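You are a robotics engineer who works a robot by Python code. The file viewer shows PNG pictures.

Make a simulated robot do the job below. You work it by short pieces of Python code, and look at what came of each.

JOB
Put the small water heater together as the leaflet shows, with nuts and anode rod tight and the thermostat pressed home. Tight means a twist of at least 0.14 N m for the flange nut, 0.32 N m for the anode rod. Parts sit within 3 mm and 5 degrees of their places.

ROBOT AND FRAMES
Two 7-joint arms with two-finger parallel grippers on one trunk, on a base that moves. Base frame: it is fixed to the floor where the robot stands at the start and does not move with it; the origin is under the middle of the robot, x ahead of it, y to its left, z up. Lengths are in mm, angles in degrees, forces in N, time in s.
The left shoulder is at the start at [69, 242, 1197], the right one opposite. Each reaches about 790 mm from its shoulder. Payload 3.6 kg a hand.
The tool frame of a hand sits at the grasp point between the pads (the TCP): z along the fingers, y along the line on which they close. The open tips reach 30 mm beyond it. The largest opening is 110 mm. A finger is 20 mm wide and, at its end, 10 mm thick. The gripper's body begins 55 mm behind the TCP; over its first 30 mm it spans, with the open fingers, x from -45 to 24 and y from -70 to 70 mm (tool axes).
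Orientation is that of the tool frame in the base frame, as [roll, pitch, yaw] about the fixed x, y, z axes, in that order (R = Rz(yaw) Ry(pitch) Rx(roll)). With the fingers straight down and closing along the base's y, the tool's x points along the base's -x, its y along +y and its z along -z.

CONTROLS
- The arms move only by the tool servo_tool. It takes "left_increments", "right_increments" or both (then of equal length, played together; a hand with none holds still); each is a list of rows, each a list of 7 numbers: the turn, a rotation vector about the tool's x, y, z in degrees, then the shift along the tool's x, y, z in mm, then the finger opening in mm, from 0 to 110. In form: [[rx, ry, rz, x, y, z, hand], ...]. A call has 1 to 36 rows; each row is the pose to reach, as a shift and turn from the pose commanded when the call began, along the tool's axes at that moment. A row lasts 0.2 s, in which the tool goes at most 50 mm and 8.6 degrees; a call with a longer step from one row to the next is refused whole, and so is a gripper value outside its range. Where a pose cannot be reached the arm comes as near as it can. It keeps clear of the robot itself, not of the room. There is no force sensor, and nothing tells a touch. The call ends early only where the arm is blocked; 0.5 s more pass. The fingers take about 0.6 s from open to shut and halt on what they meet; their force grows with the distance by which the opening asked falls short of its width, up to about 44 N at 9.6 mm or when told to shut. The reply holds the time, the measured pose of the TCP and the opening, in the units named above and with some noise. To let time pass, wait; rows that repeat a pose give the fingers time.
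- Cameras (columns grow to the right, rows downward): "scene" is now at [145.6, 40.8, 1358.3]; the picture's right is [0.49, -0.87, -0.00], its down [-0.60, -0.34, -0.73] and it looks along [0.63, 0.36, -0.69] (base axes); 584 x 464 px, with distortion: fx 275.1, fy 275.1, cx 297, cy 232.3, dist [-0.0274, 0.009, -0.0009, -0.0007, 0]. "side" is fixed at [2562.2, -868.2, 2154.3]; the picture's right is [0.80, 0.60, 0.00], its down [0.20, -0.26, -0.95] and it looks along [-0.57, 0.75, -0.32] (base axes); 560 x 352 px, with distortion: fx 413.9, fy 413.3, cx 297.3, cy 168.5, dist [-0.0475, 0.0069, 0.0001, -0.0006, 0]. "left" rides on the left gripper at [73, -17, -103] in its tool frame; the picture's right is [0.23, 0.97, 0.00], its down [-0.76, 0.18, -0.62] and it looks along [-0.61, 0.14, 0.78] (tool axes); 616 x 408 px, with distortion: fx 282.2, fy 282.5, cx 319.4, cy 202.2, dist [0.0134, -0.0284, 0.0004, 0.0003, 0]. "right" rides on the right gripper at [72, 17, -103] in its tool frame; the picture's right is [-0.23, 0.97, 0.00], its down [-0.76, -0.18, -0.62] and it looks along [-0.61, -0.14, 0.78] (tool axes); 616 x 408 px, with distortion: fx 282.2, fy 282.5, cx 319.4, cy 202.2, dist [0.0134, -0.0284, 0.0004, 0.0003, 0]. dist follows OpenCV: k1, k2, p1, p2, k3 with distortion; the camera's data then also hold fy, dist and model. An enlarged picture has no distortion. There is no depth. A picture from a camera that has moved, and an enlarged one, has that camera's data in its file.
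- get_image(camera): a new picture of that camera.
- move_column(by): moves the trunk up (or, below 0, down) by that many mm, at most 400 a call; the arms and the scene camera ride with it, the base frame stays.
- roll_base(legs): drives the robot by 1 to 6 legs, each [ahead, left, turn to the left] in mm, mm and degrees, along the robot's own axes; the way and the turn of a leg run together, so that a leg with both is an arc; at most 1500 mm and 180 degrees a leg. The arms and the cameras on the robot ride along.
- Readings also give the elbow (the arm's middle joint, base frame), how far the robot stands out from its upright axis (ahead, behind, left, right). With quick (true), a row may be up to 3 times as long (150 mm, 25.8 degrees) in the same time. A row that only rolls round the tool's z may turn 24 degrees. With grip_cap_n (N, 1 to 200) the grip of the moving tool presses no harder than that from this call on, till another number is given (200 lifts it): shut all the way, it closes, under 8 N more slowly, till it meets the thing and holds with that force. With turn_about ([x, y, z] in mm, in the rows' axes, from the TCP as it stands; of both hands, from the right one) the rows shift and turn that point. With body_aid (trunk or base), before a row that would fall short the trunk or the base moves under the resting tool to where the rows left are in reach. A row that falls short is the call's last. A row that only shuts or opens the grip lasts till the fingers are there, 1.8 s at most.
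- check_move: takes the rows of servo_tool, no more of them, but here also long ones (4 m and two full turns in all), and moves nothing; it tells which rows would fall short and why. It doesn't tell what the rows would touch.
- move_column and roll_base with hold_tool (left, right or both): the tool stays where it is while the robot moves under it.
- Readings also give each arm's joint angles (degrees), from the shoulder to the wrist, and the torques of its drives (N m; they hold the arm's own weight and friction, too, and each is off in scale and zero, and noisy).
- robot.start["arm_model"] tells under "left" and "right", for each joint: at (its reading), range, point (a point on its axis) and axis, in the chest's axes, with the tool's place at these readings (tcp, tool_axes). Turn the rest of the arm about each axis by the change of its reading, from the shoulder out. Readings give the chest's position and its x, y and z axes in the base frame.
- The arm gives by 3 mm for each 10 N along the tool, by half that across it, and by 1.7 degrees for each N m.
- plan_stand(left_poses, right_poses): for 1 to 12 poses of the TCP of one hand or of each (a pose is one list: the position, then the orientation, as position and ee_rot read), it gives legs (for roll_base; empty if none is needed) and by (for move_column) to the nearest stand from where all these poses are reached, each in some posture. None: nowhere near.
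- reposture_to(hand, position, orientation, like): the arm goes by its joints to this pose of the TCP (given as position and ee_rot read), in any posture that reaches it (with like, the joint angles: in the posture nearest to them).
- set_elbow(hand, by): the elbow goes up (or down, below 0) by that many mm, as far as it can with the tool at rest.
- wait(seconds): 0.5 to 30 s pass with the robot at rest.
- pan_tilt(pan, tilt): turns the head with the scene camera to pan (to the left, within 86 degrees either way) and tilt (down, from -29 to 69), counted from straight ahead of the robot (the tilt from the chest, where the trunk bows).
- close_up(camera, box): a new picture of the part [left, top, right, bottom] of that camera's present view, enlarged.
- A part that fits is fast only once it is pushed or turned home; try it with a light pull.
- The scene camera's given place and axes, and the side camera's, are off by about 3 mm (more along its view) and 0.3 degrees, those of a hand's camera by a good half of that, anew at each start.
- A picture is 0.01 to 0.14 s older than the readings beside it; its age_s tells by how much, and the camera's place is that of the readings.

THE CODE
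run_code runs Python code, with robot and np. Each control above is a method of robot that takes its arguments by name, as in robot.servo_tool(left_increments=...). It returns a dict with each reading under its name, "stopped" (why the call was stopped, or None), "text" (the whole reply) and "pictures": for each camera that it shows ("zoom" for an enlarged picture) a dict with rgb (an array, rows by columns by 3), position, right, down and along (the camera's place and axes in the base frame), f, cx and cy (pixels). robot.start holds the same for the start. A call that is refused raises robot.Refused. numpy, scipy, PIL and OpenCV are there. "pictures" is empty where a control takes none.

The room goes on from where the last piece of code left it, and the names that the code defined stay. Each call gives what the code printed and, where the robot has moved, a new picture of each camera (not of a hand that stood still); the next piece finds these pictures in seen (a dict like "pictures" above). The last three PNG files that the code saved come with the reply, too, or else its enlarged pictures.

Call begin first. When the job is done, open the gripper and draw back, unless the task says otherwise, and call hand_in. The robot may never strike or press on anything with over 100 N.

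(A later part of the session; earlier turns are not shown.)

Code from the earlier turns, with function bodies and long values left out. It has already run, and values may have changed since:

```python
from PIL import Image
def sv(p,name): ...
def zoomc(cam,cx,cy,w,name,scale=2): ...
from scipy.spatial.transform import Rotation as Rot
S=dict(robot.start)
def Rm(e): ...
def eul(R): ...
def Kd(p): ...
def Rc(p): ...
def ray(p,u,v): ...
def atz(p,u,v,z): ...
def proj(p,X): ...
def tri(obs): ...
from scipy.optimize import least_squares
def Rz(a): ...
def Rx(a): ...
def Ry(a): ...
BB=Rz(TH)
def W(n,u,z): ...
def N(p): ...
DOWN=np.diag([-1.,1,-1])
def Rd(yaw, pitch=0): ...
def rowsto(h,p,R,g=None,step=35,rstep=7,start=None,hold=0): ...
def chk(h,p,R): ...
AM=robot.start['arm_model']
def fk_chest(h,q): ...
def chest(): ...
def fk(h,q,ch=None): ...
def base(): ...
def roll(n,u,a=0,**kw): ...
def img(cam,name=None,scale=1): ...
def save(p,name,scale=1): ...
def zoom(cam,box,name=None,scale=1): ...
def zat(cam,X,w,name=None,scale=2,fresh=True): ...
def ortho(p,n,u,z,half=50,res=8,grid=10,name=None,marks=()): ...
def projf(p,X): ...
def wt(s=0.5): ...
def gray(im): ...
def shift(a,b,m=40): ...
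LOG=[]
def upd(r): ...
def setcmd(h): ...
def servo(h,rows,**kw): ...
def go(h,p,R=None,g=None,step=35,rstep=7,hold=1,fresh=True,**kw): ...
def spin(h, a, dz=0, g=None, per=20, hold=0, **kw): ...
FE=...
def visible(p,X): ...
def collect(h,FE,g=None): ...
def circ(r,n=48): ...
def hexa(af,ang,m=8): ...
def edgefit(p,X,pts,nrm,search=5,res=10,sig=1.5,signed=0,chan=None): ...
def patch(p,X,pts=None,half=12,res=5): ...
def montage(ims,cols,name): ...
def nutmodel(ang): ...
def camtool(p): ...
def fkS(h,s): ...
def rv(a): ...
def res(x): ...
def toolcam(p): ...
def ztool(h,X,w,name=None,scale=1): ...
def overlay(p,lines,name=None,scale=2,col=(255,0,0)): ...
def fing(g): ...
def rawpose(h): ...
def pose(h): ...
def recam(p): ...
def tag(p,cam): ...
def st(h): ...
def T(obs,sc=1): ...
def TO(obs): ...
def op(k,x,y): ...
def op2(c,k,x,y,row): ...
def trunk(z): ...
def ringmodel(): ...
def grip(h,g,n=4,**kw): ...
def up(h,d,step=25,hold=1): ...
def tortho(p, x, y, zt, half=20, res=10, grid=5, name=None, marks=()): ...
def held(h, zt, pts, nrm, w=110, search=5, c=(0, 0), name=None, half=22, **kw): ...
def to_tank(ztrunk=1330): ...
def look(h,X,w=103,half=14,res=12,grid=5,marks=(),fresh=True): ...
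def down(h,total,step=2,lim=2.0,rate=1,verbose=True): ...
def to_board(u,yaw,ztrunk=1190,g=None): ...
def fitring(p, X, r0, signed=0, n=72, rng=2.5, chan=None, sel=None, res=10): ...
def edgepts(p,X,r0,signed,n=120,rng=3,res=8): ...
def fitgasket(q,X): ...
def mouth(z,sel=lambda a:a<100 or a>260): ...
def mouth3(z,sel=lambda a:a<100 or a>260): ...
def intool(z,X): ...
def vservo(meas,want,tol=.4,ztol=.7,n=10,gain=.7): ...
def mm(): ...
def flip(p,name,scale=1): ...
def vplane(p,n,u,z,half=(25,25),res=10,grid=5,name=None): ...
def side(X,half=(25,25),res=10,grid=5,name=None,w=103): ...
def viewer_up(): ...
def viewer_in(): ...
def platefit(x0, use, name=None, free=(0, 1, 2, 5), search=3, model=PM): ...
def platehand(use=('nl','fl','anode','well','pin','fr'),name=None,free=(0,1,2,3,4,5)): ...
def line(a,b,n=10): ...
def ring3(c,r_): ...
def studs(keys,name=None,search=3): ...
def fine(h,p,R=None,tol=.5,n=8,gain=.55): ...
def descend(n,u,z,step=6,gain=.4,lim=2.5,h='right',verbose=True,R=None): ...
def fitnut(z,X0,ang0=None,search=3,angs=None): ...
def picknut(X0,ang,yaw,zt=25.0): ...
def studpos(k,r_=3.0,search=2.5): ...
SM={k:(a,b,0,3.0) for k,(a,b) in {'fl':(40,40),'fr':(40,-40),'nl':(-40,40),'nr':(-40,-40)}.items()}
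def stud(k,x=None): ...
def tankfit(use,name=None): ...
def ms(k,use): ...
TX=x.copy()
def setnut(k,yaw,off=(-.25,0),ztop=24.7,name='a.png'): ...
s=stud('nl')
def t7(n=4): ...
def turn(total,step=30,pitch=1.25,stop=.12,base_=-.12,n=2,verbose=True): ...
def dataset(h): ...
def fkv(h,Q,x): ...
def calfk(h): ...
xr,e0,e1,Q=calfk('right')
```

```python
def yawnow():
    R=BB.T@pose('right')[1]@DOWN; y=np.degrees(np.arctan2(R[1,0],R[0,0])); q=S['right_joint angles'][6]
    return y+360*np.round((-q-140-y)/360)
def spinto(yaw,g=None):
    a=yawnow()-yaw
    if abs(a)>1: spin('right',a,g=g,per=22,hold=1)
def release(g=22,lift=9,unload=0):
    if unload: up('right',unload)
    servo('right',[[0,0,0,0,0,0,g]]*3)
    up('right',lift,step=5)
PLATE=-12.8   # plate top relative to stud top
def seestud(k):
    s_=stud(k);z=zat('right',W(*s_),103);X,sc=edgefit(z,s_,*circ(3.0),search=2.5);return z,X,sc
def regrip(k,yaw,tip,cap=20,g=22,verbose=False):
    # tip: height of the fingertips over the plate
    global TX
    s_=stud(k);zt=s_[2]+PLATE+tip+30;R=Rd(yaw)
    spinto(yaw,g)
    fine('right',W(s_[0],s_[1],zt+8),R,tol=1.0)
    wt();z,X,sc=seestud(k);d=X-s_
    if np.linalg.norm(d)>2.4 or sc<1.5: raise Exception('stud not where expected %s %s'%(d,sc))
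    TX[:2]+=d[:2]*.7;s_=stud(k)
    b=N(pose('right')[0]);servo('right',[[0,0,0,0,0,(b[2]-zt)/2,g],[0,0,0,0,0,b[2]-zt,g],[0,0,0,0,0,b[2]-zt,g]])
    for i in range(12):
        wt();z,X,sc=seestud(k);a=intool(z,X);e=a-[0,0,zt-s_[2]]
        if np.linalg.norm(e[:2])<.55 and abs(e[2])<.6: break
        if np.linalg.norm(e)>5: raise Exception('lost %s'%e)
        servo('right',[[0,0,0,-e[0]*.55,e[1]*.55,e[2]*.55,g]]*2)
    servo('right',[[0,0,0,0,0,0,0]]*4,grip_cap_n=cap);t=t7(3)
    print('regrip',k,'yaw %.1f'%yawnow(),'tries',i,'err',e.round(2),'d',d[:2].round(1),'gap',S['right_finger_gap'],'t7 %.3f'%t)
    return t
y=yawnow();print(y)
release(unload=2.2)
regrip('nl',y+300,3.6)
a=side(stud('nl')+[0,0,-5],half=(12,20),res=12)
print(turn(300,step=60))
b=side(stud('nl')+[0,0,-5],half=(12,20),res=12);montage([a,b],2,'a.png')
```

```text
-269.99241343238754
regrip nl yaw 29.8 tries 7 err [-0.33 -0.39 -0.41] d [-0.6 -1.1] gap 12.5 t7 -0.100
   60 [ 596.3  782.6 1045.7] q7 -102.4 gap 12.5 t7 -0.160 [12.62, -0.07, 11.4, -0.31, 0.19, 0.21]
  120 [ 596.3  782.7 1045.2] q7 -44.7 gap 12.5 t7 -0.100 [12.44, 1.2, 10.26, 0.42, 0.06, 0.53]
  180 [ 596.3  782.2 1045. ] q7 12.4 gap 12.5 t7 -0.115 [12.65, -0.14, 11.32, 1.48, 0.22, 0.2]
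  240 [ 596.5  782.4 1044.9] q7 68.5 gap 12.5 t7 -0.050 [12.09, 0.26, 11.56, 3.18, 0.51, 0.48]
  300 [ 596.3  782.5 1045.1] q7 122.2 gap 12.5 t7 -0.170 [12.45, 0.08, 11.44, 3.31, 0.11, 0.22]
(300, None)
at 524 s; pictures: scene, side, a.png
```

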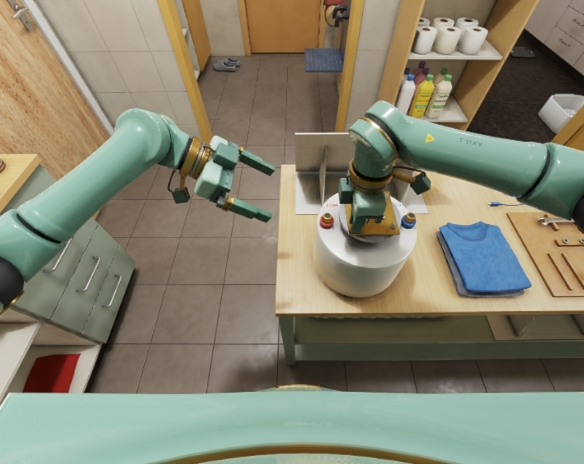

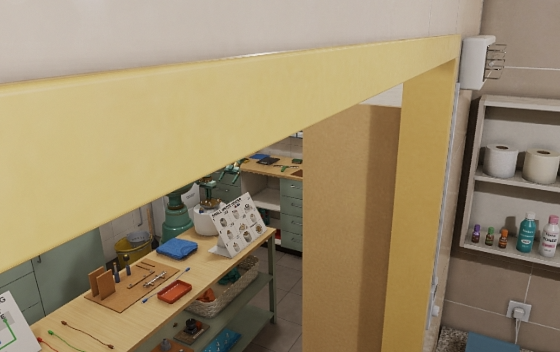

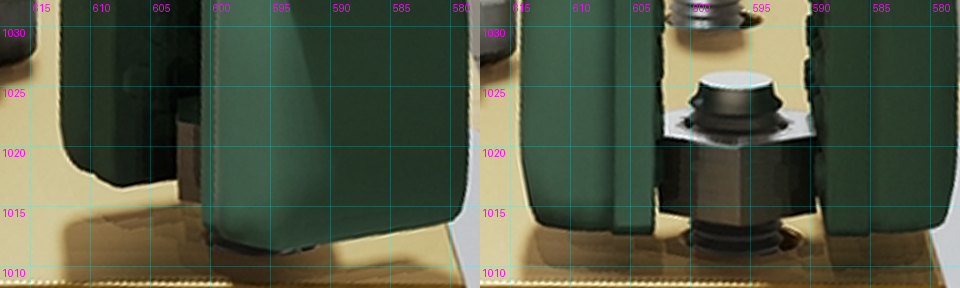

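```python
for it in range(3):
    y=yawnow();release();regrip('nl',y+300,3.2)
    c,t=turn(300,step=30,stop=.13,verbose=True if it>0 else False);print(c,t)
    if t is not None: break
side(stud('nl')+[0,0,-5],half=(12,20),res=12,name='a.png');st('right')
```

```text
regrip nl yaw 30.1 tries 1 err [ 0.02 -0.27  0.47] d [-1.3 -0.4] gap 12.2 t7 -0.130
300 None
regrip nl yaw 30.3 tries 0 err [0.27 0.41 0.15] d [-1.5  0.5] gap 12.2 t7 -0.127
   30 [ 597.8  782.4 1045.8] q7 -132.6 gap 12.2 t7 -0.125 [12.06, 1.03, 8.77, -1.49, -0.36, 0.33]
   60 [ 597.3  781.9 1045.4] q7 -102.7 gap 12.2 t7 -0.070 [11.82, 0.88, 9.11, -0.52, -0.01, 0.49]
   90 [ 597.5  782.2 1045.7] q7 -73.3 gap 12.2 t7 -0.090 [11.7, 1.07, 8.62, -0.02, 0.06, 0.55]
  120 [ 597.1  781.9 1045.3] q7 -44.4 gap 12.2 t7 -0.105 [11.79, 0.76, 9.3, -0.18, -0.15, 0.52]
  150 [ 597.5  781.7 1045.6] q7 -16.1 gap 12.2 t7 -0.070 [11.91, 1.47, 9.93, -0.12, -0.35, 0.29]
  180 [ 597.5  782.2 1045.5] q7 12.3 gap 12.2 t7 -0.085 [11.81, 1.35, 9.71, 0.42, -0.11, 0.5]
  210 [ 597.3  782.2 1045.4] q7 40.6 gap 12.2 t7 -0.070 [11.58, 1.5, 9.55, 0.96, -0.12, 0.6]
  240 [ 597.3  782.  1045.4] q7 68.3 gap 12.2 t7 -0.085 [11.59, 1.48, 9.58, 1.32, -0.09, 0.59]
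  270 [ 597.   782.1 1044.8] q7 95.7 gap 12.2 t7 -0.105 [11.6, 1.69, 9.75, 1.83, -0.18, 0.51]
  300 [ 597.2  782.5 1045. ] q7 122.7 gap 12.2 t7 -0.090 [11.53, 1.81, 9.45, 2.07, -0.12, 0.61]
300 None
regrip nl yaw 30.2 tries 5 err [-0.36 -0.17 -0.07] d [ 0.5 -0.4] gap 12.4 t7 -0.117
   30 [ 598.6  781.8 1045.6] q7 -131.1 gap 12.4 t7 -0.095 [11.94, -0.91, 11.46, 1.48, 0.83, 0.18]
   60 [ 596.2  781.3 1046. ] q7 -102.2 gap 12.4 t7 -0.110 [11.97, -0.48, 9.67, 0.09, 0.47, 0.29]
   90 [ 596.   781.1 1045.9] q7 -73.2 gap 12.4 t7 -0.090 [11.81, 0.02, 10.17, 0.7, 0.23, 0.16]
  120 [ 597.7  781.8 1045.7] q7 -45.0 gap 12.4 t7 -0.125 [12.72, 0.16, 11.44, 0.22, 0.14, 0.21]
  150 [ 597.7  781.9 1045.5] q7 -16.4 gap 12.4 t7 -0.160 [12.59, 0.2, 11.74, 1.04, 0.19, 0.1]
  180 [ 597.6  782.3 1045.4] q7 12.1 gap 12.4 t7 -0.140 [13.66, -0.17, 12.86, 0.95, 0.15, 0.22]
  210 [ 597.3  782.4 1045.3] q7 40.1 gap 12.4 t7 -0.160 [12.8, 0.06, 11.35, 1.7, 0.07, 0.24]
  240 [ 597.3  782.2 1045.2] q7 67.5 gap 12.4 t7 -0.160 [12.93, 0.43, 12.55, 1.03, -0.4, -0.18]
  270 [ 597.8  781.7 1045.2] q7 94.8 gap 12.4 t7 -0.165 [13.34, 0.14, 12.5, 1.21, -0.4, -0.05]
  300 [ 597.6  782.  1045. ] q7 122.2 gap 12.4 t7 -0.135 [12.51, 0.15, 11.5, 2.84, -0.02, 0.17]
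300 None
right bench [ 597.6  782.  1045. ] tilt,yaw [ 0.22 -0.32 90.11] gap 12.4 q [75.0, 30.6, -83.1, 99.4, -140.5, 109.4, 122.2] tau [12.51, 0.15, 11.5, 2.84, -0.02, 0.17, -0.11]
at 605 s; pictures: scene, side, a.png
```

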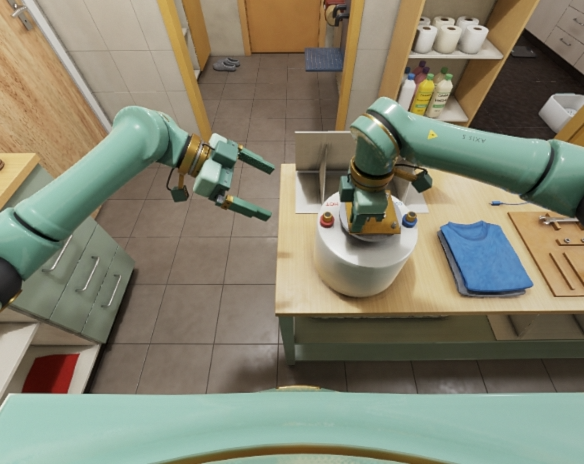

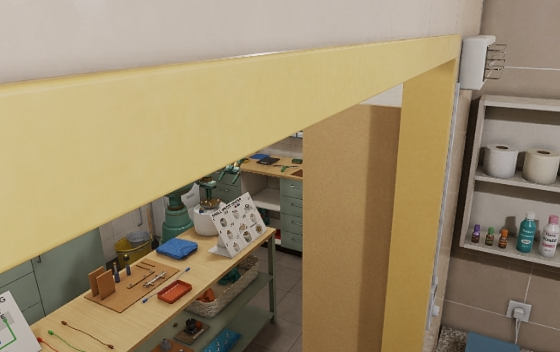

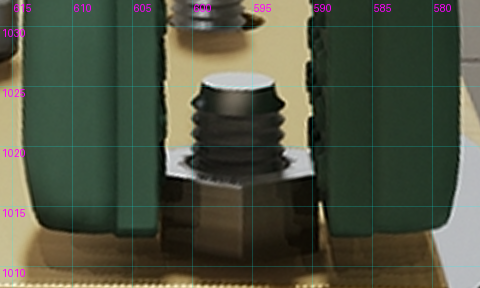

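```python
y=yawnow();release();regrip('nl',y+300,2.6)
c,t=turn(300,step=15,stop=.13,n=3);print(c,t)
side(stud('nl')+[0,0,-5],half=(12,20),res=12,name='a.png');st('right')
```

```text
regrip nl yaw 30.1 tries 4 err [-0.02  0.3   0.41] d [1.8 0.8] gap 11.9 t7 -0.107
   15 [ 596.3  781.3 1045.6] q7 -146.3 gap 11.9 t7 -0.097 [11.35, 0.44, 10.17, 0.05, 0.34, 0.11]
   30 [ 595.9  782.2 1045.4] q7 -131.6 gap 11.9 t7 -0.077 [10.92, -0.64, 8.57, 0.15, 0.3, 0.18]
   45 [ 596.2  781.6 1045.2] q7 -116.8 gap 11.9 t7 -0.077 [10.66, -0.29, 8.45, 0.48, 0.5, 0.25]
   60 [ 595.9  781.5 1045.1] q7 -102.4 gap 11.9 t7 -0.103 [10.63, -0.31, 8.53, 0.56, 0.55, 0.25]
   75 [ 596.   781.5 1044.9] q7 -88.1 gap 11.9 t7 -0.060 [11.21, -0.87, 9.91, -0.04, 0.09, -0.3]
   90 [ 596.3  782.4 1044.4] q7 -73.8 gap 11.9 t7 -0.080 [10.88, -0.63, 10.47, 0.46, 0.22, -0.37]
  105 [ 596.8  782.1 1044.5] q7 -59.4 gap 11.9 t7 -0.037 [10.91, -0.09, 8.85, 1.15, 0.38, 0.17]
  120 [ 596.9  781.9 1044.7] q7 -45.2 gap 11.9 t7 -0.063 [11.12, 0.28, 9.94, -0.55, -0.14, -0.16]
  135 [ 597.3  781.4 1044.7] q7 -30.9 gap 11.9 t7 -0.030 [11.19, 0.3, 10.19, -0.58, -0.19, -0.23]
  150 [ 597.2  781.4 1044.6] q7 -16.4 gap 12.7 t7 -0.010 [11.52, 0.27, 9.79, -0.53, -0.19, -0.15]
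  165 [ 597.3  781.7 1044.2] q7 -2.2 gap 13.9 t7 -0.050 [11.55, 0.22, 9.66, 0.46, -0.28, -0.03]
  180 [ 597.6  781.6 1043.7] q7 12.2 gap 13.7 t7 -0.130 [10.98, 0.86, 8.4, 0.73, -0.05, 0.47]
  195 [ 596.2  781.6 1043.5] q7 26.5 gap 12.9 t7 -0.163 [11.22, 0.23, 10.07, 0.39, -0.22, -0.18]
  210 [ 597.5  781.1 1043.5] q7 40.1 gap 12.6 t7 -0.013 [10.54, 0.03, 9.91, 0.86, 0.17, 0.16]
  225 [ 597.5  781.4 1044.2] q7 54.3 gap 13.5 t7 -0.040 [11.08, 0.73, 10.22, 0.96, -0.28, -0.21]
  240 [ 597.7  781.3 1044.3] q7 68.0 gap 13.9 t7 -0.117 [10.44, -0.44, 9.09, 2.02, 0.41, 0.23]
  255 [ 597.   781.3 1043.5] q7 81.8 gap 13.2 t7 -0.180 [11.13, 0.57, 9.89, 0.93, -0.4, -0.07]
  270 [ 597.7  780.6 1043.9] q7 95.3 gap 12.4 t7 -0.080 [10.36, 0.1, 9.03, 2.65, 0.32, 0.22]
  285 [ 597.3  781.  1043.6] q7 109.1 gap 13.4 t7 -0.030 [10.98, 0.28, 9.56, 1.96, -0.16, -0.03]
  300 [ 597.1  781.1 1043.8] q7 122.3 gap 13.9 t7 -0.097 [11.36, -0.04, 10.13, 2.22, -0.35, -0.2]
300 None
right bench [ 597.1  781.1 1043.8] tilt,yaw [ 0.21  0.06 90.19] gap 13.9 q [75.9, 30.5, -83.8, 99.3, -140.0, 109.4, 122.3] tau [11.36, -0.04, 10.13, 2.22, -0.35, -0.2, -0.08]
at 656 s; pictures: scene, side, a.png
```

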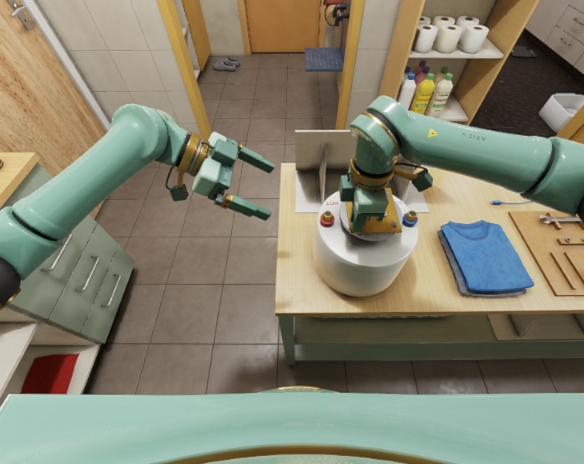

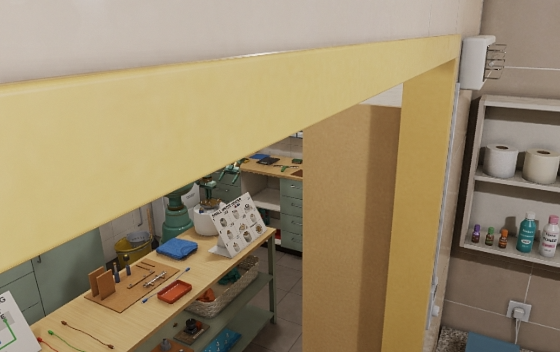

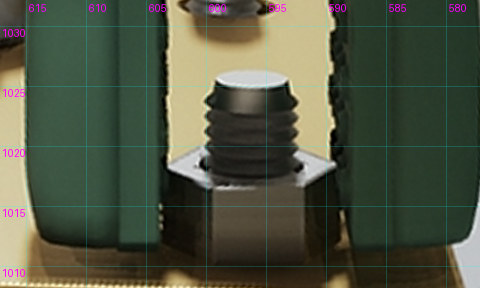

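```python
release(lift=40)
def fetchnut(key,ub):
    spinto(-180)
    viewer_up();to_board(ub,180,g=26)
    X0=np.array(FE[key])+[.6,0,0]
    go('right',W(X0[0],X0[1],1010),Rd(180));go('right',W(X0[0],X0[1],880),Rd(180),step=20);wt()
    z=zat('right',W(*X0),103);X,a,s=fitnut(z,X0,angs=[84,86,88,90,92,94,96]);print(X,a,s)
    a0=ortho(z,*X0,half=14,res=12,grid=5,marks=[(X[0],X[1],4.4)])
    if s<3: Image.fromarray(a0).save('a.png');raise Exception('nut?')
    zt=picknut(X,a,180+a-90)
    r_=held('right',zt-.6,*nutmodel(90),w=103,search=2,name='b.png',half=14);print(zt,r_)
    montage([a0,np.array(Image.open('b.png'))],2,'b.png')
    return r_[0],zt-.6
off,ztop=fetchnut('nut1',200)
```

```text
go: off by [-0.1 -3.   1. ] 
base [148.9 209.8  -0.3]
go: off by [1.8 2.4 0.7] 
[681.299 -24.143 825.11 ] 90 3.7933622200591435
  vs [ 0.13  0.45 37.23]
  p [-0.85  0.47 25.1 ]
  p [ 0.56  0.19 25.36]
  p [-0.19  0.18 25.52]
  p [-0.27 -0.79 25.51]
  p [-0.9   0.28 24.77]
  p [-0.22  0.3  25.57]
  p [-0.01  0.39 24.66]
right bench [681.5 -24.8 849.8] tilt,yaw [  0.03  -0.46 180.  ] gap 12.5 q [85.8, 39.6, -98.3, 84.7, -123.6, 87.3, 21.5] tau [11.11, 1.02, 8.99, 1.27, -0.08, 0.02, -0.07]
24.66490649099237 (array([-0.4 , -0.05]), np.float64(4.108630744469885))
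at 691 s; pictures: scene, right, left, side, b.png
```

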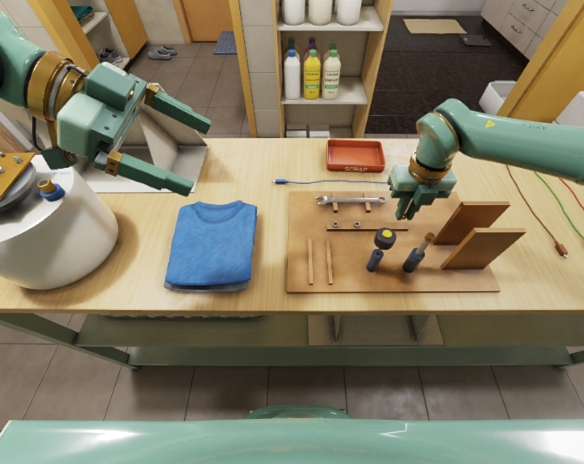

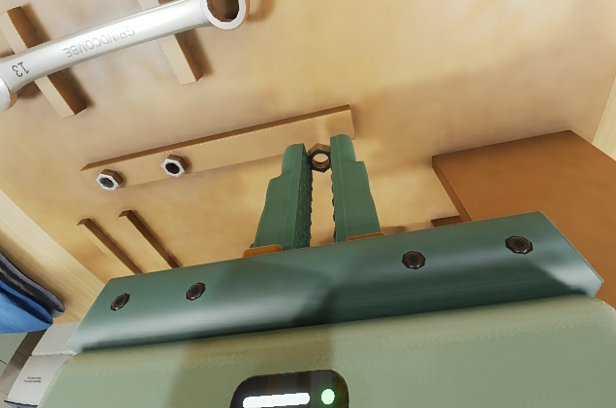

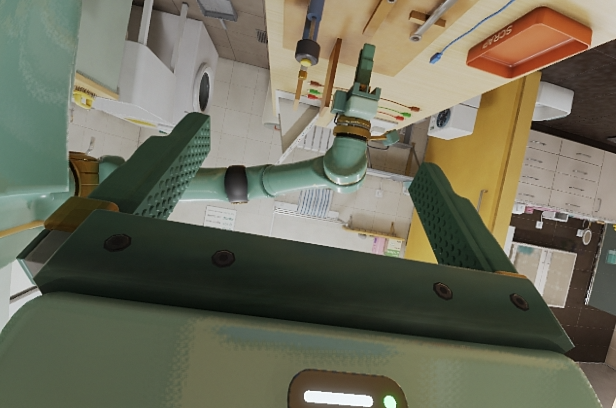

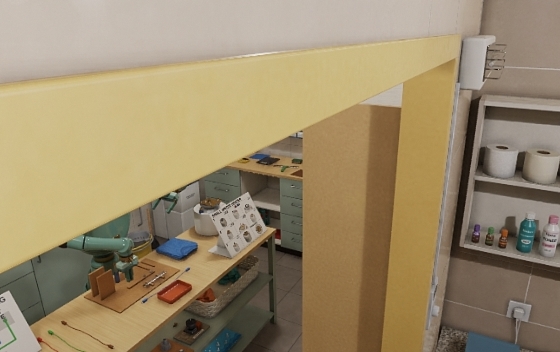

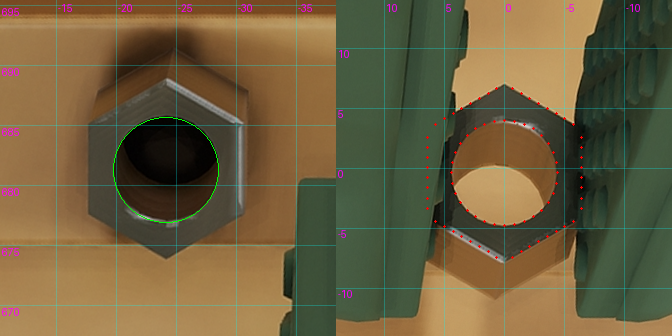

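```python
def hover(k,use):
    global TX
    s_=stud(k)
    go('right',W(s_[0],s_[1],1115),Rd(-90));go('right',W(s_[0],s_[1],1080),Rd(-90),step=15);wt()
    x,e=platefit(TX,use,'b.png',free=(0,1,2,5),search=3.5,model=SM);print('tank',x,e,x-TX);TX=x.copy();return e
to_tank(1340);viewer_in()
hover('fr',['fr','nr']);st('right')
side(stud('fr')+[0,0,10],half=(25,25),res=8,name='a.png');
```

```text
base [149.8 909.3   0.4]
tank [ 636.861  743.099 1024.425    0.       0.      -0.298] [-0. -0. -0.  0.] [-0.317  1.455 -0.795  0.     0.    -0.198]
right bench [ 676.7  701.3 1080.4] tilt,yaw [  0.03   0.04 -89.88] gap 12.2 q [96.0, 33.5, -108.2, 79.9, -110.2, 88.6, -70.7] tau [12.69, 0.2, 9.52, -0.78, 0.04, 0.06, -0.12]
at 708 s; pictures: scene, right, left, side, b.png, a.png
```

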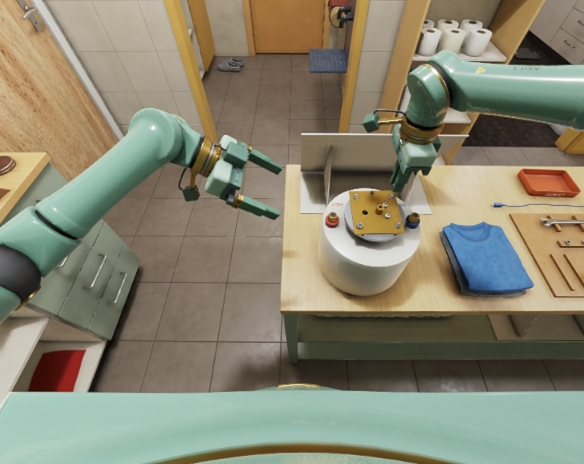

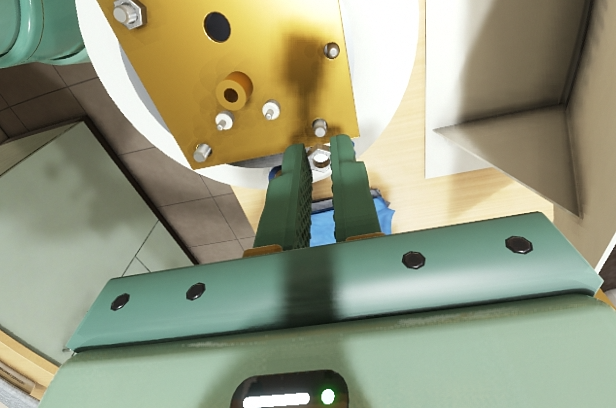

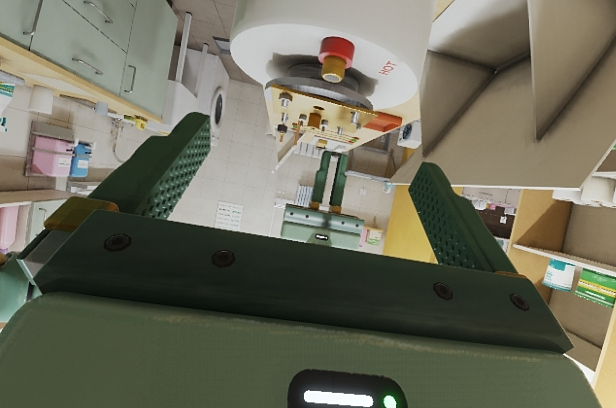

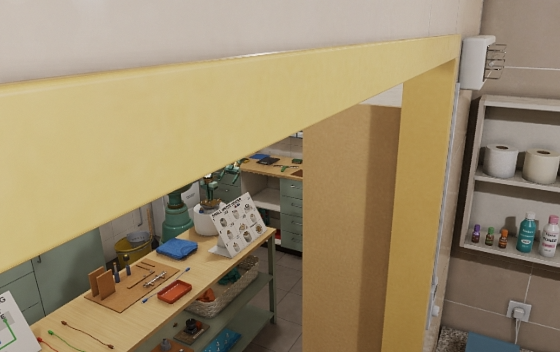

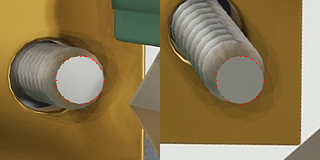

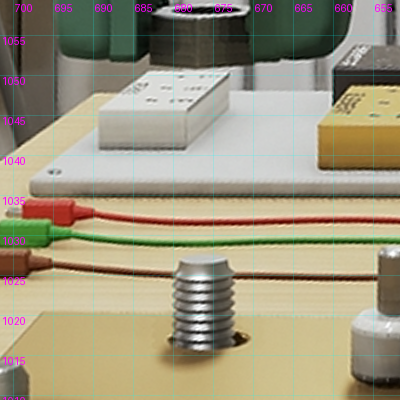

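```python
z=zat('left',W(636,742,1015),130);vplane(z,640,794,1012,half=(28,75),res=7,grid=5,name='a.png')
zat('side',W(637,742,1010),30,'b.png',1.5)
px,e=platefit([636,743,1013,0,0,0],['anode','well'],free=(0,1,2),name='c.png',search=4);print(px,e)
```

```text
[ 635.303  742.442 1010.302    0.       0.       0.   ] [-0.35  0.07  0.35 -0.07]
at 708 s; pictures: a.png, b.png, c.png
```

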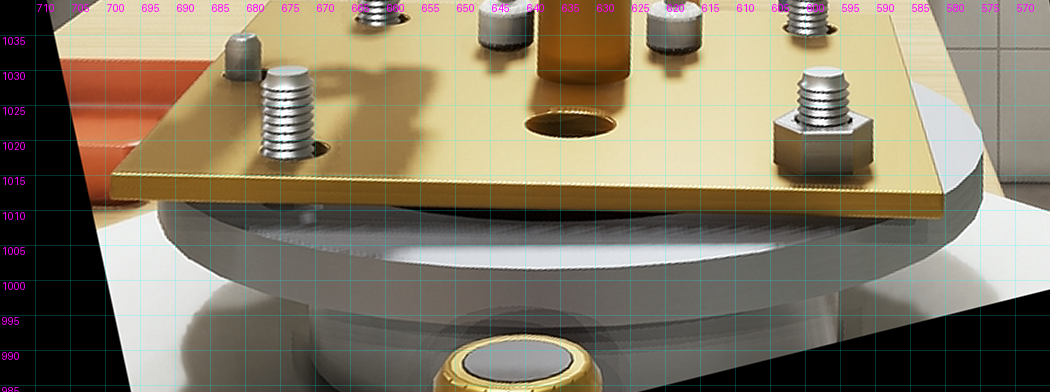

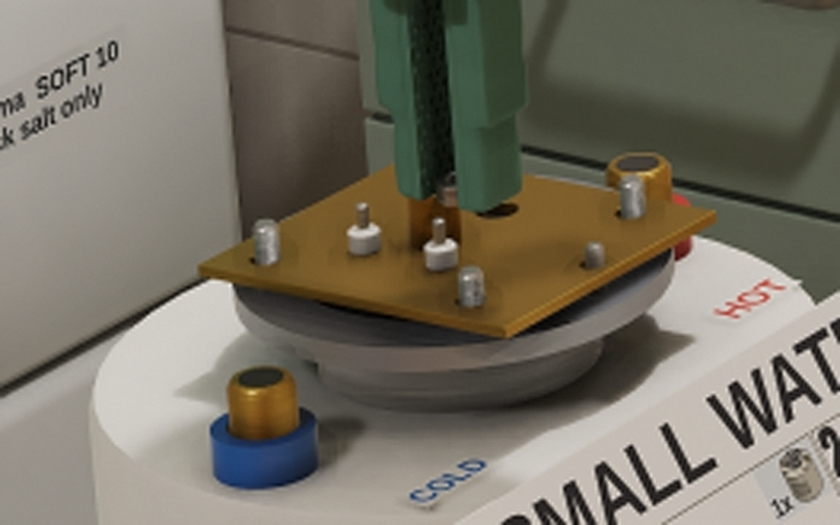

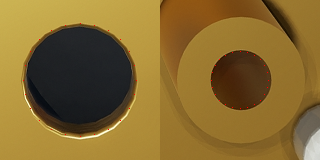

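```python
def startnut(k,off,ztop,yaw=-90):
    ok=setnut(k,yaw,off=off,ztop=ztop,name='a.png')
    if not ok: return False
    s_=stud(k);R=Rd(yaw);b=N(W(*s_)-R@np.array([-off[0],off[1],0]))
    z0=s_[2]-8.5+6.5+ztop   # expected TCP height at thread start
    free=descend(b[0],b[1],z0+1.5,step=2,gain=.2,lim=1.8,verbose=False)
    if free: free=descend(b[0],b[1],z0-4,step=1,gain=.2,lim=1.7)
    wt();print('stopped',not free,'TCP z',N(pose('right')[0])[2].round(1),'expected',round(z0,1))
    c=side(s_+[0,0,-3],half=(16,20),res=12);montage([np.array(Image.open('a.png'))[:,:480],c],2,'a.png')
    return not free
startnut('fr',off,ztop)
```

```text
hover err [-0.21 -0.3  -0.17]
 cmd 1055.1 [ 675.6  702.1 1056.8] lag 1.7 12.2 [12.34, 0.34, 9.42, -0.19, 0.0, 0.03, -0.09]
 cmd 1053.4 [ 676.2  703.2 1054.8] lag 1.4 12.2 [12.55, -0.05, 9.38, -0.58, -0.07, -0.02, -0.11]
 cmd 1052.0 [ 676.9  703.8 1053.2] lag 1.2 12.2 [12.62, 0.18, 9.37, -0.21, -0.01, 0.03, -0.1]
 cmd 1047.6 [ 676.7  703.4 1047.1] lag -0.5 12.3 [12.17, -0.13, 9.24, -1.22, -0.03, -0.08, -0.2]
 cmd 1046.6 [ 676.5  702.7 1047.1] lag 0.5 12.2 [11.4, -0.23, 8.5, -1.06, -0.06, -0.16, -0.16]
 cmd 1045.6 [ 676.3  703.1 1046.4] lag 0.8 12.2 [11.05, -0.31, 8.18, -0.91, -0.06, -0.21, -0.18]
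 cmd 1044.6 [ 676.9  703.2 1047.1] lag 2.5 12.2 [11.03, -0.12, 7.88, -0.47, -0.09, -0.23, -0.14]
stopped True TCP z 1046.2 expected 1046.5
at 716 s; pictures: scene, right, side, a.png
```

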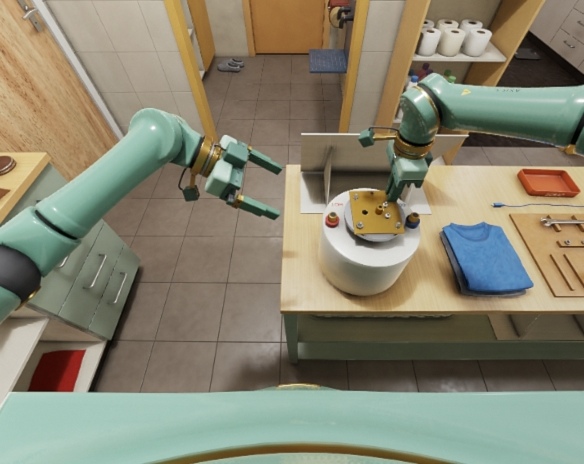

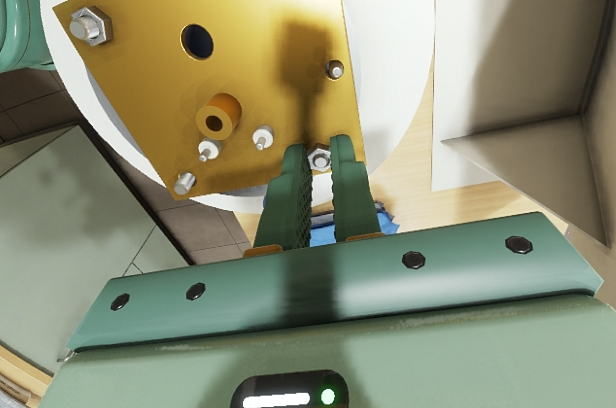

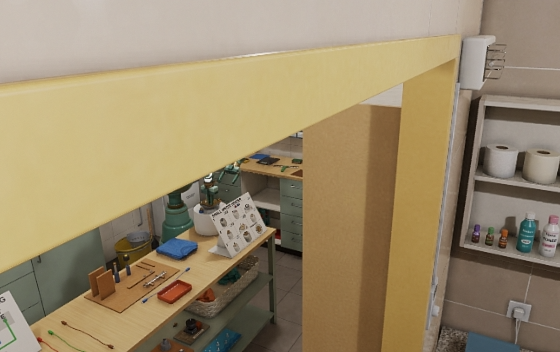

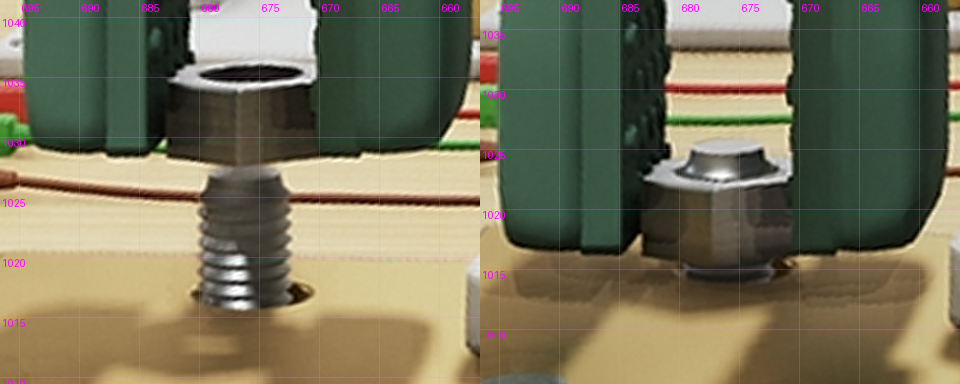

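```python
def turn(total,step=30,pitch=1.25,stop=.12,base_=-.12,n=2,verbose=True,dgap=.55):
    c=0;g0=S['right_finger_gap'];out=[]
    while c<total-1e-6:
        d=min(step,total-c);c+=d
        spin('right',d,dz=pitch*d/360,per=15,hold=1);sp=S['stopped'];t=t7(n);g=S['right_finger_gap']
        out.append('%d:%.2f/%.1f'%(c,t-base_,g))
        if (t-base_)>stop or sp or g>g0+dgap:
            print('  ',' '.join(out));return c,t-base_
        g0=min(g0,g)
    if verbose: print('  ',' '.join(out))
    return c,None
tot=0
c,t=turn(180,step=60);tot+=c
a=[side(stud('fr')+[0,0,-5],half=(12,20),res=8)]
unl=2.2
for tip in (4.9,4.0,3.3,2.8):
    if t is not None: break
    y=yawnow();release(g=20,unload=unl);unl=0;regrip('fr',y+300,tip,g=20)
    c,t=turn(300,step=30);tot+=c;a.append(side(stud('fr')+[0,0,-5],half=(12,20),res=8))
print(tot,t);montage(a,3,'a.png')
z=zat('left',W(636,742,1015),130);vplane(z,640,794,1012,half=(22,75),res=7,grid=5,name='b.png');
```

```text
60:0.03/12.2 120:0.02/12.2 180:0.03/12.2
regrip fr yaw 15.7 tries 1 err [-0.05 -0.45 -0.24] d [-0.3 -1. ] gap 13.2 t7 -0.120
   30:0.02/12.6 60:0.06/12.6 90:0.02/12.6 120:-0.01/12.6 150:0.03/12.6 180:0.00/12.6 210:0.01/12.6 240:0.02/12.6 270:0.02/12.6 300:0.00/12.6
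regrip fr yaw 15.6 tries 2 err [0.3  0.14 0.57] d [ 1.  -1.2] gap 12.6 t7 -0.150
   30:0.00/12.2 60:-0.02/12.2 90:-0.03/12.2 120:-0.01/12.2 150:0.04/12.2 180:0.04/12.2 210:0.02/12.2 240:0.04/12.2 270:0.02/12.2 300:0.01/12.2
regrip fr yaw 15.8 tries 2 err [ 0.43 -0.2   0.05] d [2. 1.] gap 12.5 t7 -0.083
   30:0.01/12.5 60:-0.04/12.5 90:0.02/12.5 120:0.02/12.5 150:0.01/12.5 180:0.01/12.5 210:0.01/12.5 240:0.02/12.5 270:0.01/12.5 300:0.01/12.5
regrip fr yaw 15.4 tries 2 err [-0.02  0.33 -0.44] d [-0.1  0.5] gap 12.6 t7 -0.123
   30:-0.03/12.6 60:-0.03/12.6 90:-0.01/12.6 120:0.00/12.6 150:0.08/12.6 180:0.01/12.6 210:0.02/12.6 240:0.05/12.6 270:0.04/12.6 300:0.13/12.6
1380 0.13
at 830 s; pictures: scene, right, side, a.png, b.png
```

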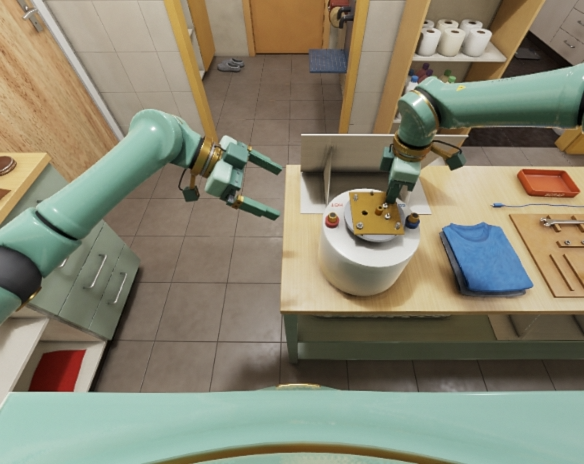

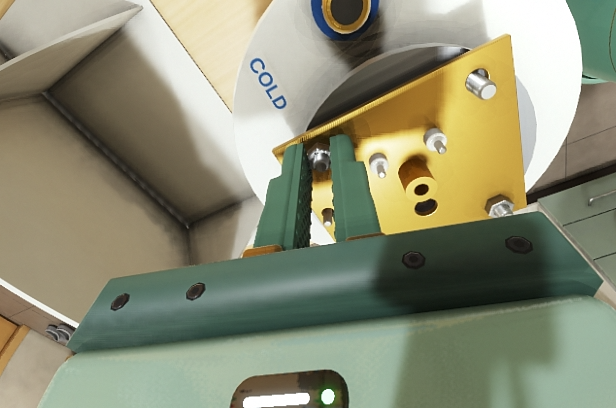

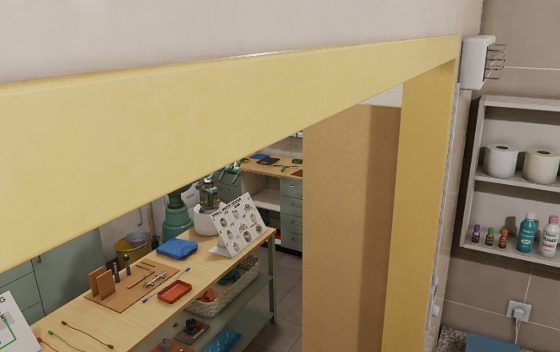

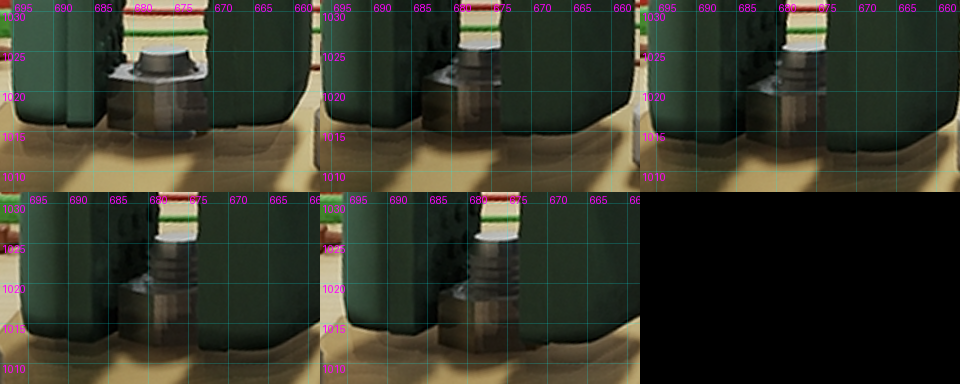

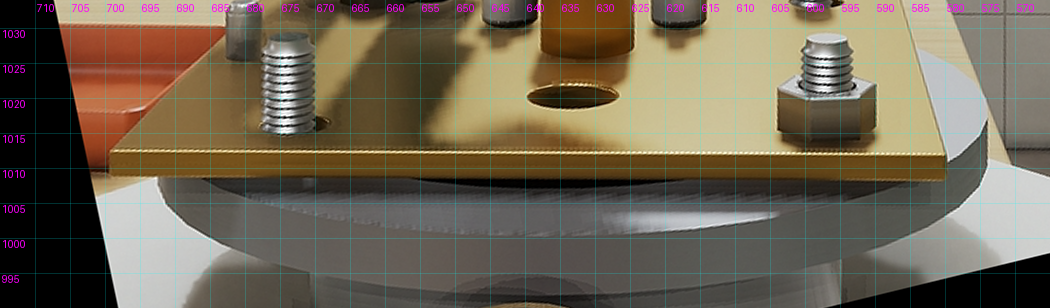

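```python
release(g=20,lift=40)
off,ztop=fetchnut('nut3',250)
import shutil;shutil.copy('b.png','c.png')
to_tank(1340);viewer_in()
hover('fl',['fl','nl']);st('right')
```

```text
base [147.  241.7  -0.2]
go: off by [ 2.5 -1.6 -0.5] 
[681.172  74.674 825.097] 90 4.242757638524399
  vs [ 0.45 -0.16 36.34]
  p [-0.36 -0.91 24.16]
  p [ 0.19  0.14 24.71]
right bench [681.1  74.5 850. ] tilt,yaw [   0.13   -0.   -179.92] gap 12.7 q [93.7, 27.4, -111.0, 80.4, -112.7, 78.8, 31.2] tau [11.96, 0.49, 8.82, -0.07, 0.01, 0.02, -0.09]
24.714074625447733 (array([ 0.05 , -0.125]), np.float64(4.184089722425208))
base [150.1 895.   -1. ]
tank [ 637.163  742.918 1023.974    0.       0.      -0.174] [ 0.  0.  0. -0.] [-1.535  0.257 -0.451  0.     0.     0.125]
right bench [ 677.5  782.8 1080. ] tilt,yaw [ -0.15   0.29 -89.76] gap 12.7 q [98.1, 17.3, -112.4, 73.7, -103.0, 85.0, -62.3] tau [13.35, 0.55, 9.06, -1.7, 0.02, 0.08, -0.1]
at 873 s; pictures: scene, right, side, c.png, b.png
```

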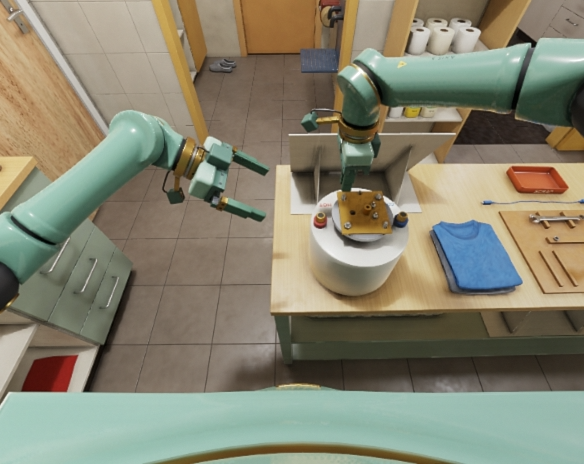

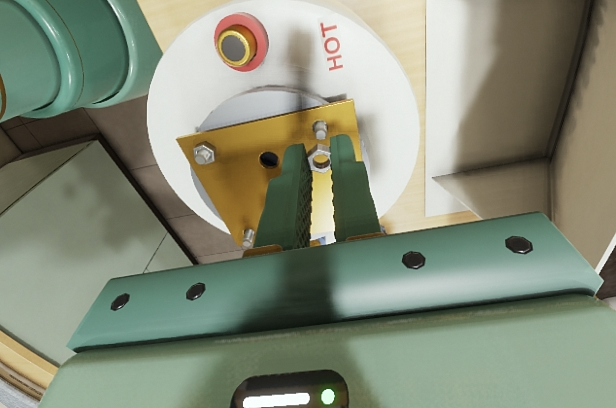

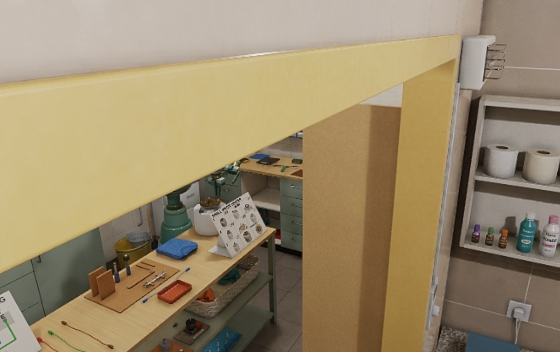

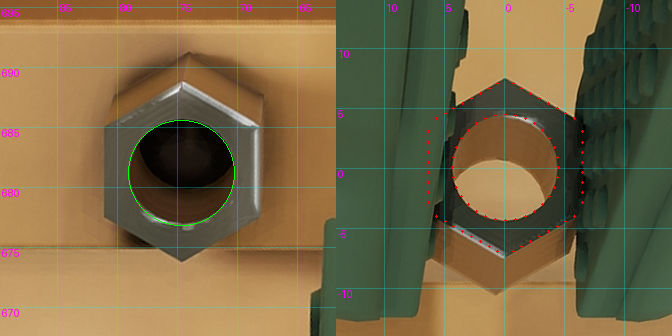

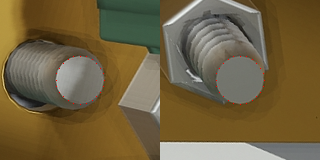

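```python
ok=startnut('fl',off,ztop);print(ok)
```

```text
hover err [ 0.29 -0.11  0.22]
 cmd 1055.1 [ 678.1  783.  1054.5] lag -0.6 12.7 [12.89, -0.1, 8.64, -0.76, -0.03, 0.03, -0.06]
 cmd 1053.4 [ 677.6  783.2 1053.6] lag 0.2 12.7 [12.79, 0.08, 8.8, -1.29, 0.0, -0.01, -0.09]
 cmd 1051.7 [ 678.4  783.4 1052.1] lag 0.4 12.7 [13.26, -0.22, 8.81, -1.43, -0.11, -0.03, -0.07]
 cmd 1051.6 [ 677.8  783.6 1051.2] lag -0.4 12.7 [12.6, 0.67, 8.74, -1.15, -0.05, 0.01, -0.08]
 cmd 1046.5 [ 678.   782.7 1047.4] lag 0.9 12.8 [13.26, -0.13, 8.74, -1.18, 0.1, 0.14, -0.11]
 cmd 1045.5 [ 678.   782.6 1047. ] lag 1.5 12.7 [12.87, -0.21, 8.53, -1.36, -0.09, -0.07, -0.11]
 cmd 1044.5 [ 675.8  782.6 1048.3] lag 3.8 12.7 [12.07, -0.12, 8.02, -1.89, -0.06, -0.12, -0.14]
stopped True TCP z 1048.3 expected 1046.1
True
at 884 s; pictures: scene, right, side, a.png
```

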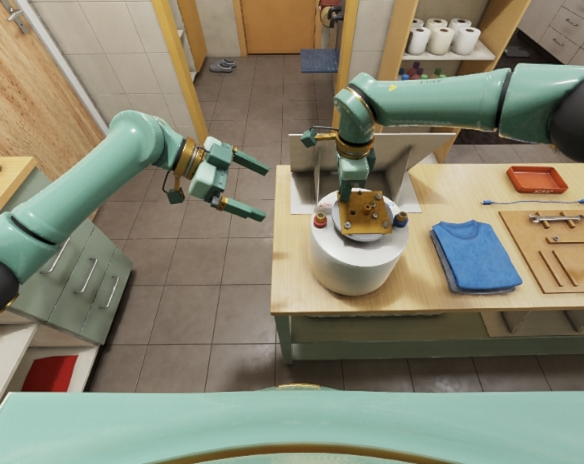

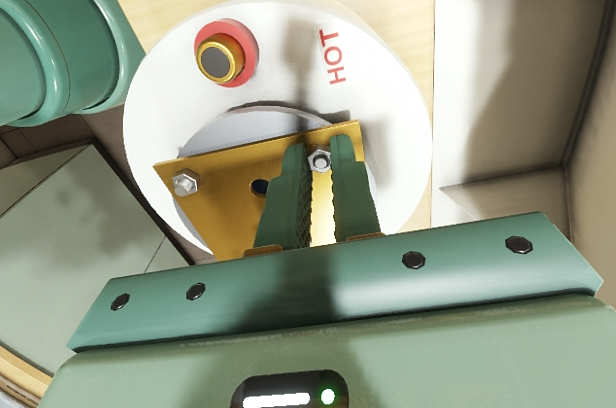

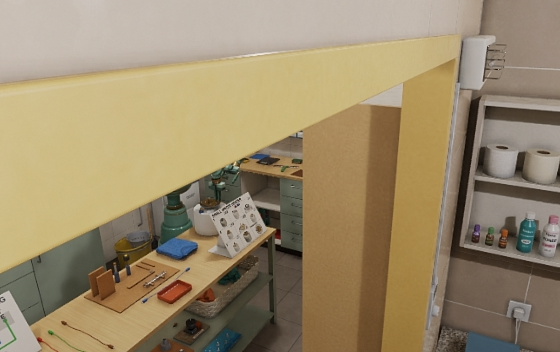

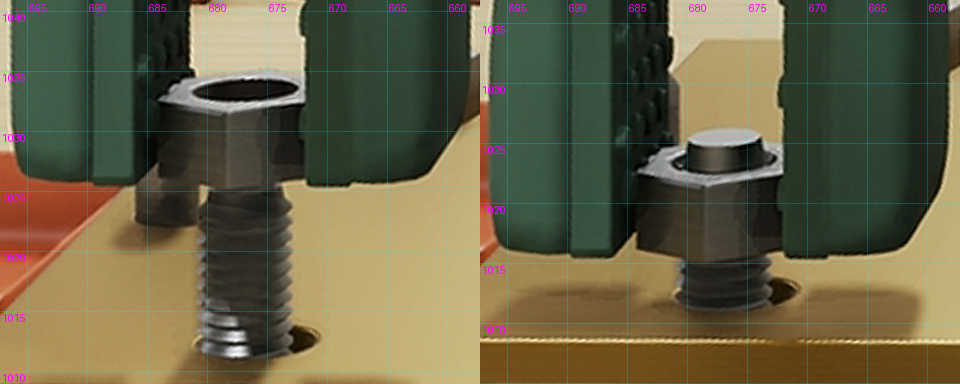

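```python
def rundown(k,first,unl=2.5):
    tot=0;c,t=turn(first,step=70);tot+=c
    a=[side(stud(k)+[0,0,-5],half=(12,20),res=8)]
    for tip in (4.6,3.7,3.2,2.8,2.6):
        if t is not None: break
        y=yawnow();release(g=20,unload=unl);unl=0;regrip(k,y+300,tip,g=20)
        c,t=turn(300,step=60 if tot<900 else 20);tot+=c;a.append(side(stud(k)+[0,0,-5],half=(12,20),res=8))
    print('total',tot,t);montage(a,3,'a.png')
TX[2]=1025
rundown('fl',210,unl=3)
```

```text
70:0.02/12.7 140:0.04/12.7 210:0.04/12.7
regrip fl yaw -0.2 tries 2 err [-0.06 -0.36  0.54] d [-0.4 -1.2] gap 12.4 t7 -0.103
   60:0.02/12.4 120:0.00/12.4 180:0.01/12.4 240:0.00/12.4 300:-0.03/12.4
regrip fl yaw -0.2 tries 1 err [ 0.21 -0.28 -0.2 ] d [-0. -0.] gap 12.2 t7 -0.133
   60:0.00/12.2 120:0.04/12.2 180:0.01/12.2 240:-0.02/12.2 300:0.00/12.2
regrip fl yaw -0.2 tries 1 err [-0.04  0.22 -0.31] d [-0.5  0.1] gap 12.4 t7 -0.097
   60:-0.03/12.4 120:0.00/12.4 180:0.01/12.4 240:0.00/12.4 300:0.00/12.4
regrip fl yaw -0.6 tries 3 err [ 0.26 -0.37  0.47] d [-0.6 -0.6] gap 12.2 t7 -0.110
   20:-0.00/12.1 40:0.01/12.1 60:0.02/12.1 80:-0.02/12.1 100:-0.05/12.1 120:-0.01/12.1 140:-0.04/12.1 160:-0.02/12.1 180:0.03/12.1 200:-0.05/12.1 220:0.02/12.1 240:-0.08/12.1 260:-0.01/12.1 280:-0.05/12.1 300:0.01/12.1
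regrip fl yaw -0.5 tries 3 err [-0.07 -0.51  0.49] d [0.8 1.1] gap 12.6 t7 -0.123
   20:0.04/12.6 40:0.04/12.6 60:0.19/12.7
total 1470 0.19
at 1002 s; pictures: scene, right, side, a.png
```

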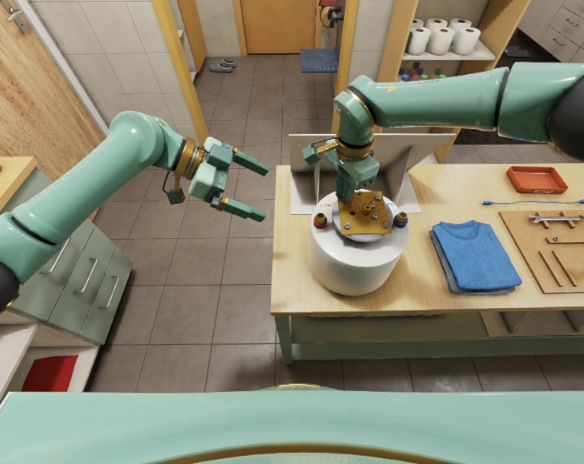

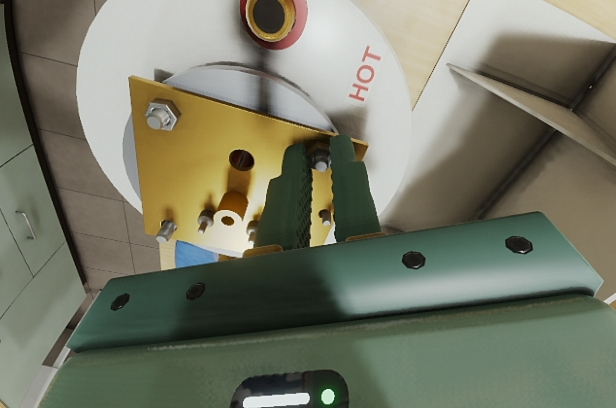

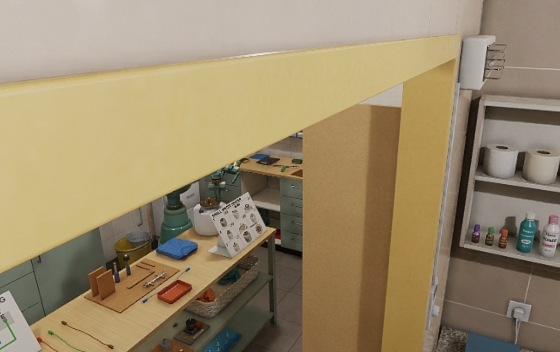

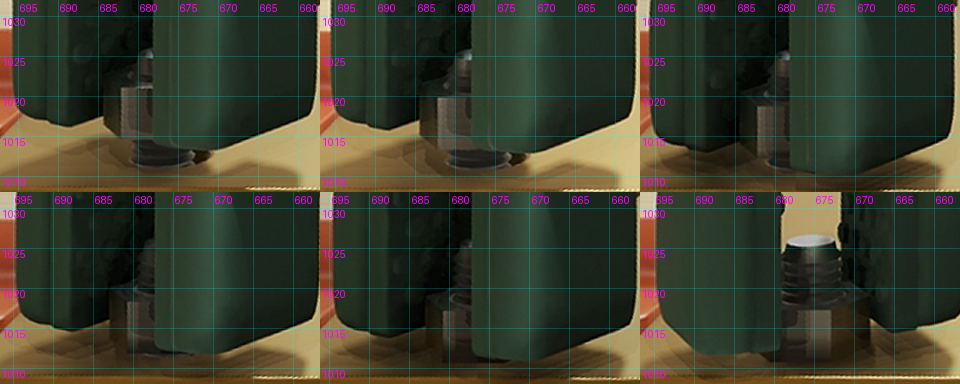

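```python
release(g=20,lift=40)
off,ztop=fetchnut('nut4',260)
shutil.copy('b.png','c.png')
to_tank(1340);viewer_in()
hover('nr',['nr','fr']);st('right')
```

```text
go: off by [-2.   1.8 -1.4] 
base [160.3 275.4   0.3]
[680.525 124.96  825.039] 90 4.040738829730109
  vs [ 0.79 -0.62 37.22]
  vs [ 0.82 -0.67 37.22]
  vs [ 0.16 -0.62 36.47]
  p [-0.28 -0.24 24.98]
right bench [680.4 125.1 850.8] tilt,yaw [  0.03   0.04 179.97] gap 12.4 q [89.9, 29.6, -104.6, 86.0, -120.7, 84.1, 34.7] tau [11.94, 0.18, 9.59, 0.81, -0.01, 0.07, -0.11]
24.979109885145686 (array([-0.625, -0.125]), np.float64(4.313540189983894))
base [145.9 897.7   0.8]
tank [ 635.836  743.299 1025.347    0.       0.      -0.245] [ 0. -0.  0.  0.] [-0.837  0.784  0.347  0.     0.    -0.071]
right bench [ 597.2  703.  1079.7] tilt,yaw [  0.21   0.37 -90.03] gap 12.4 q [100.0, 40.7, -112.7, 102.6, -112.6, 84.2, -53.1] tau [11.1, -0.23, 9.9, -0.18, -0.02, 0.06, -0.11]
at 1048 s; pictures: scene, right, side, c.png, b.png
```

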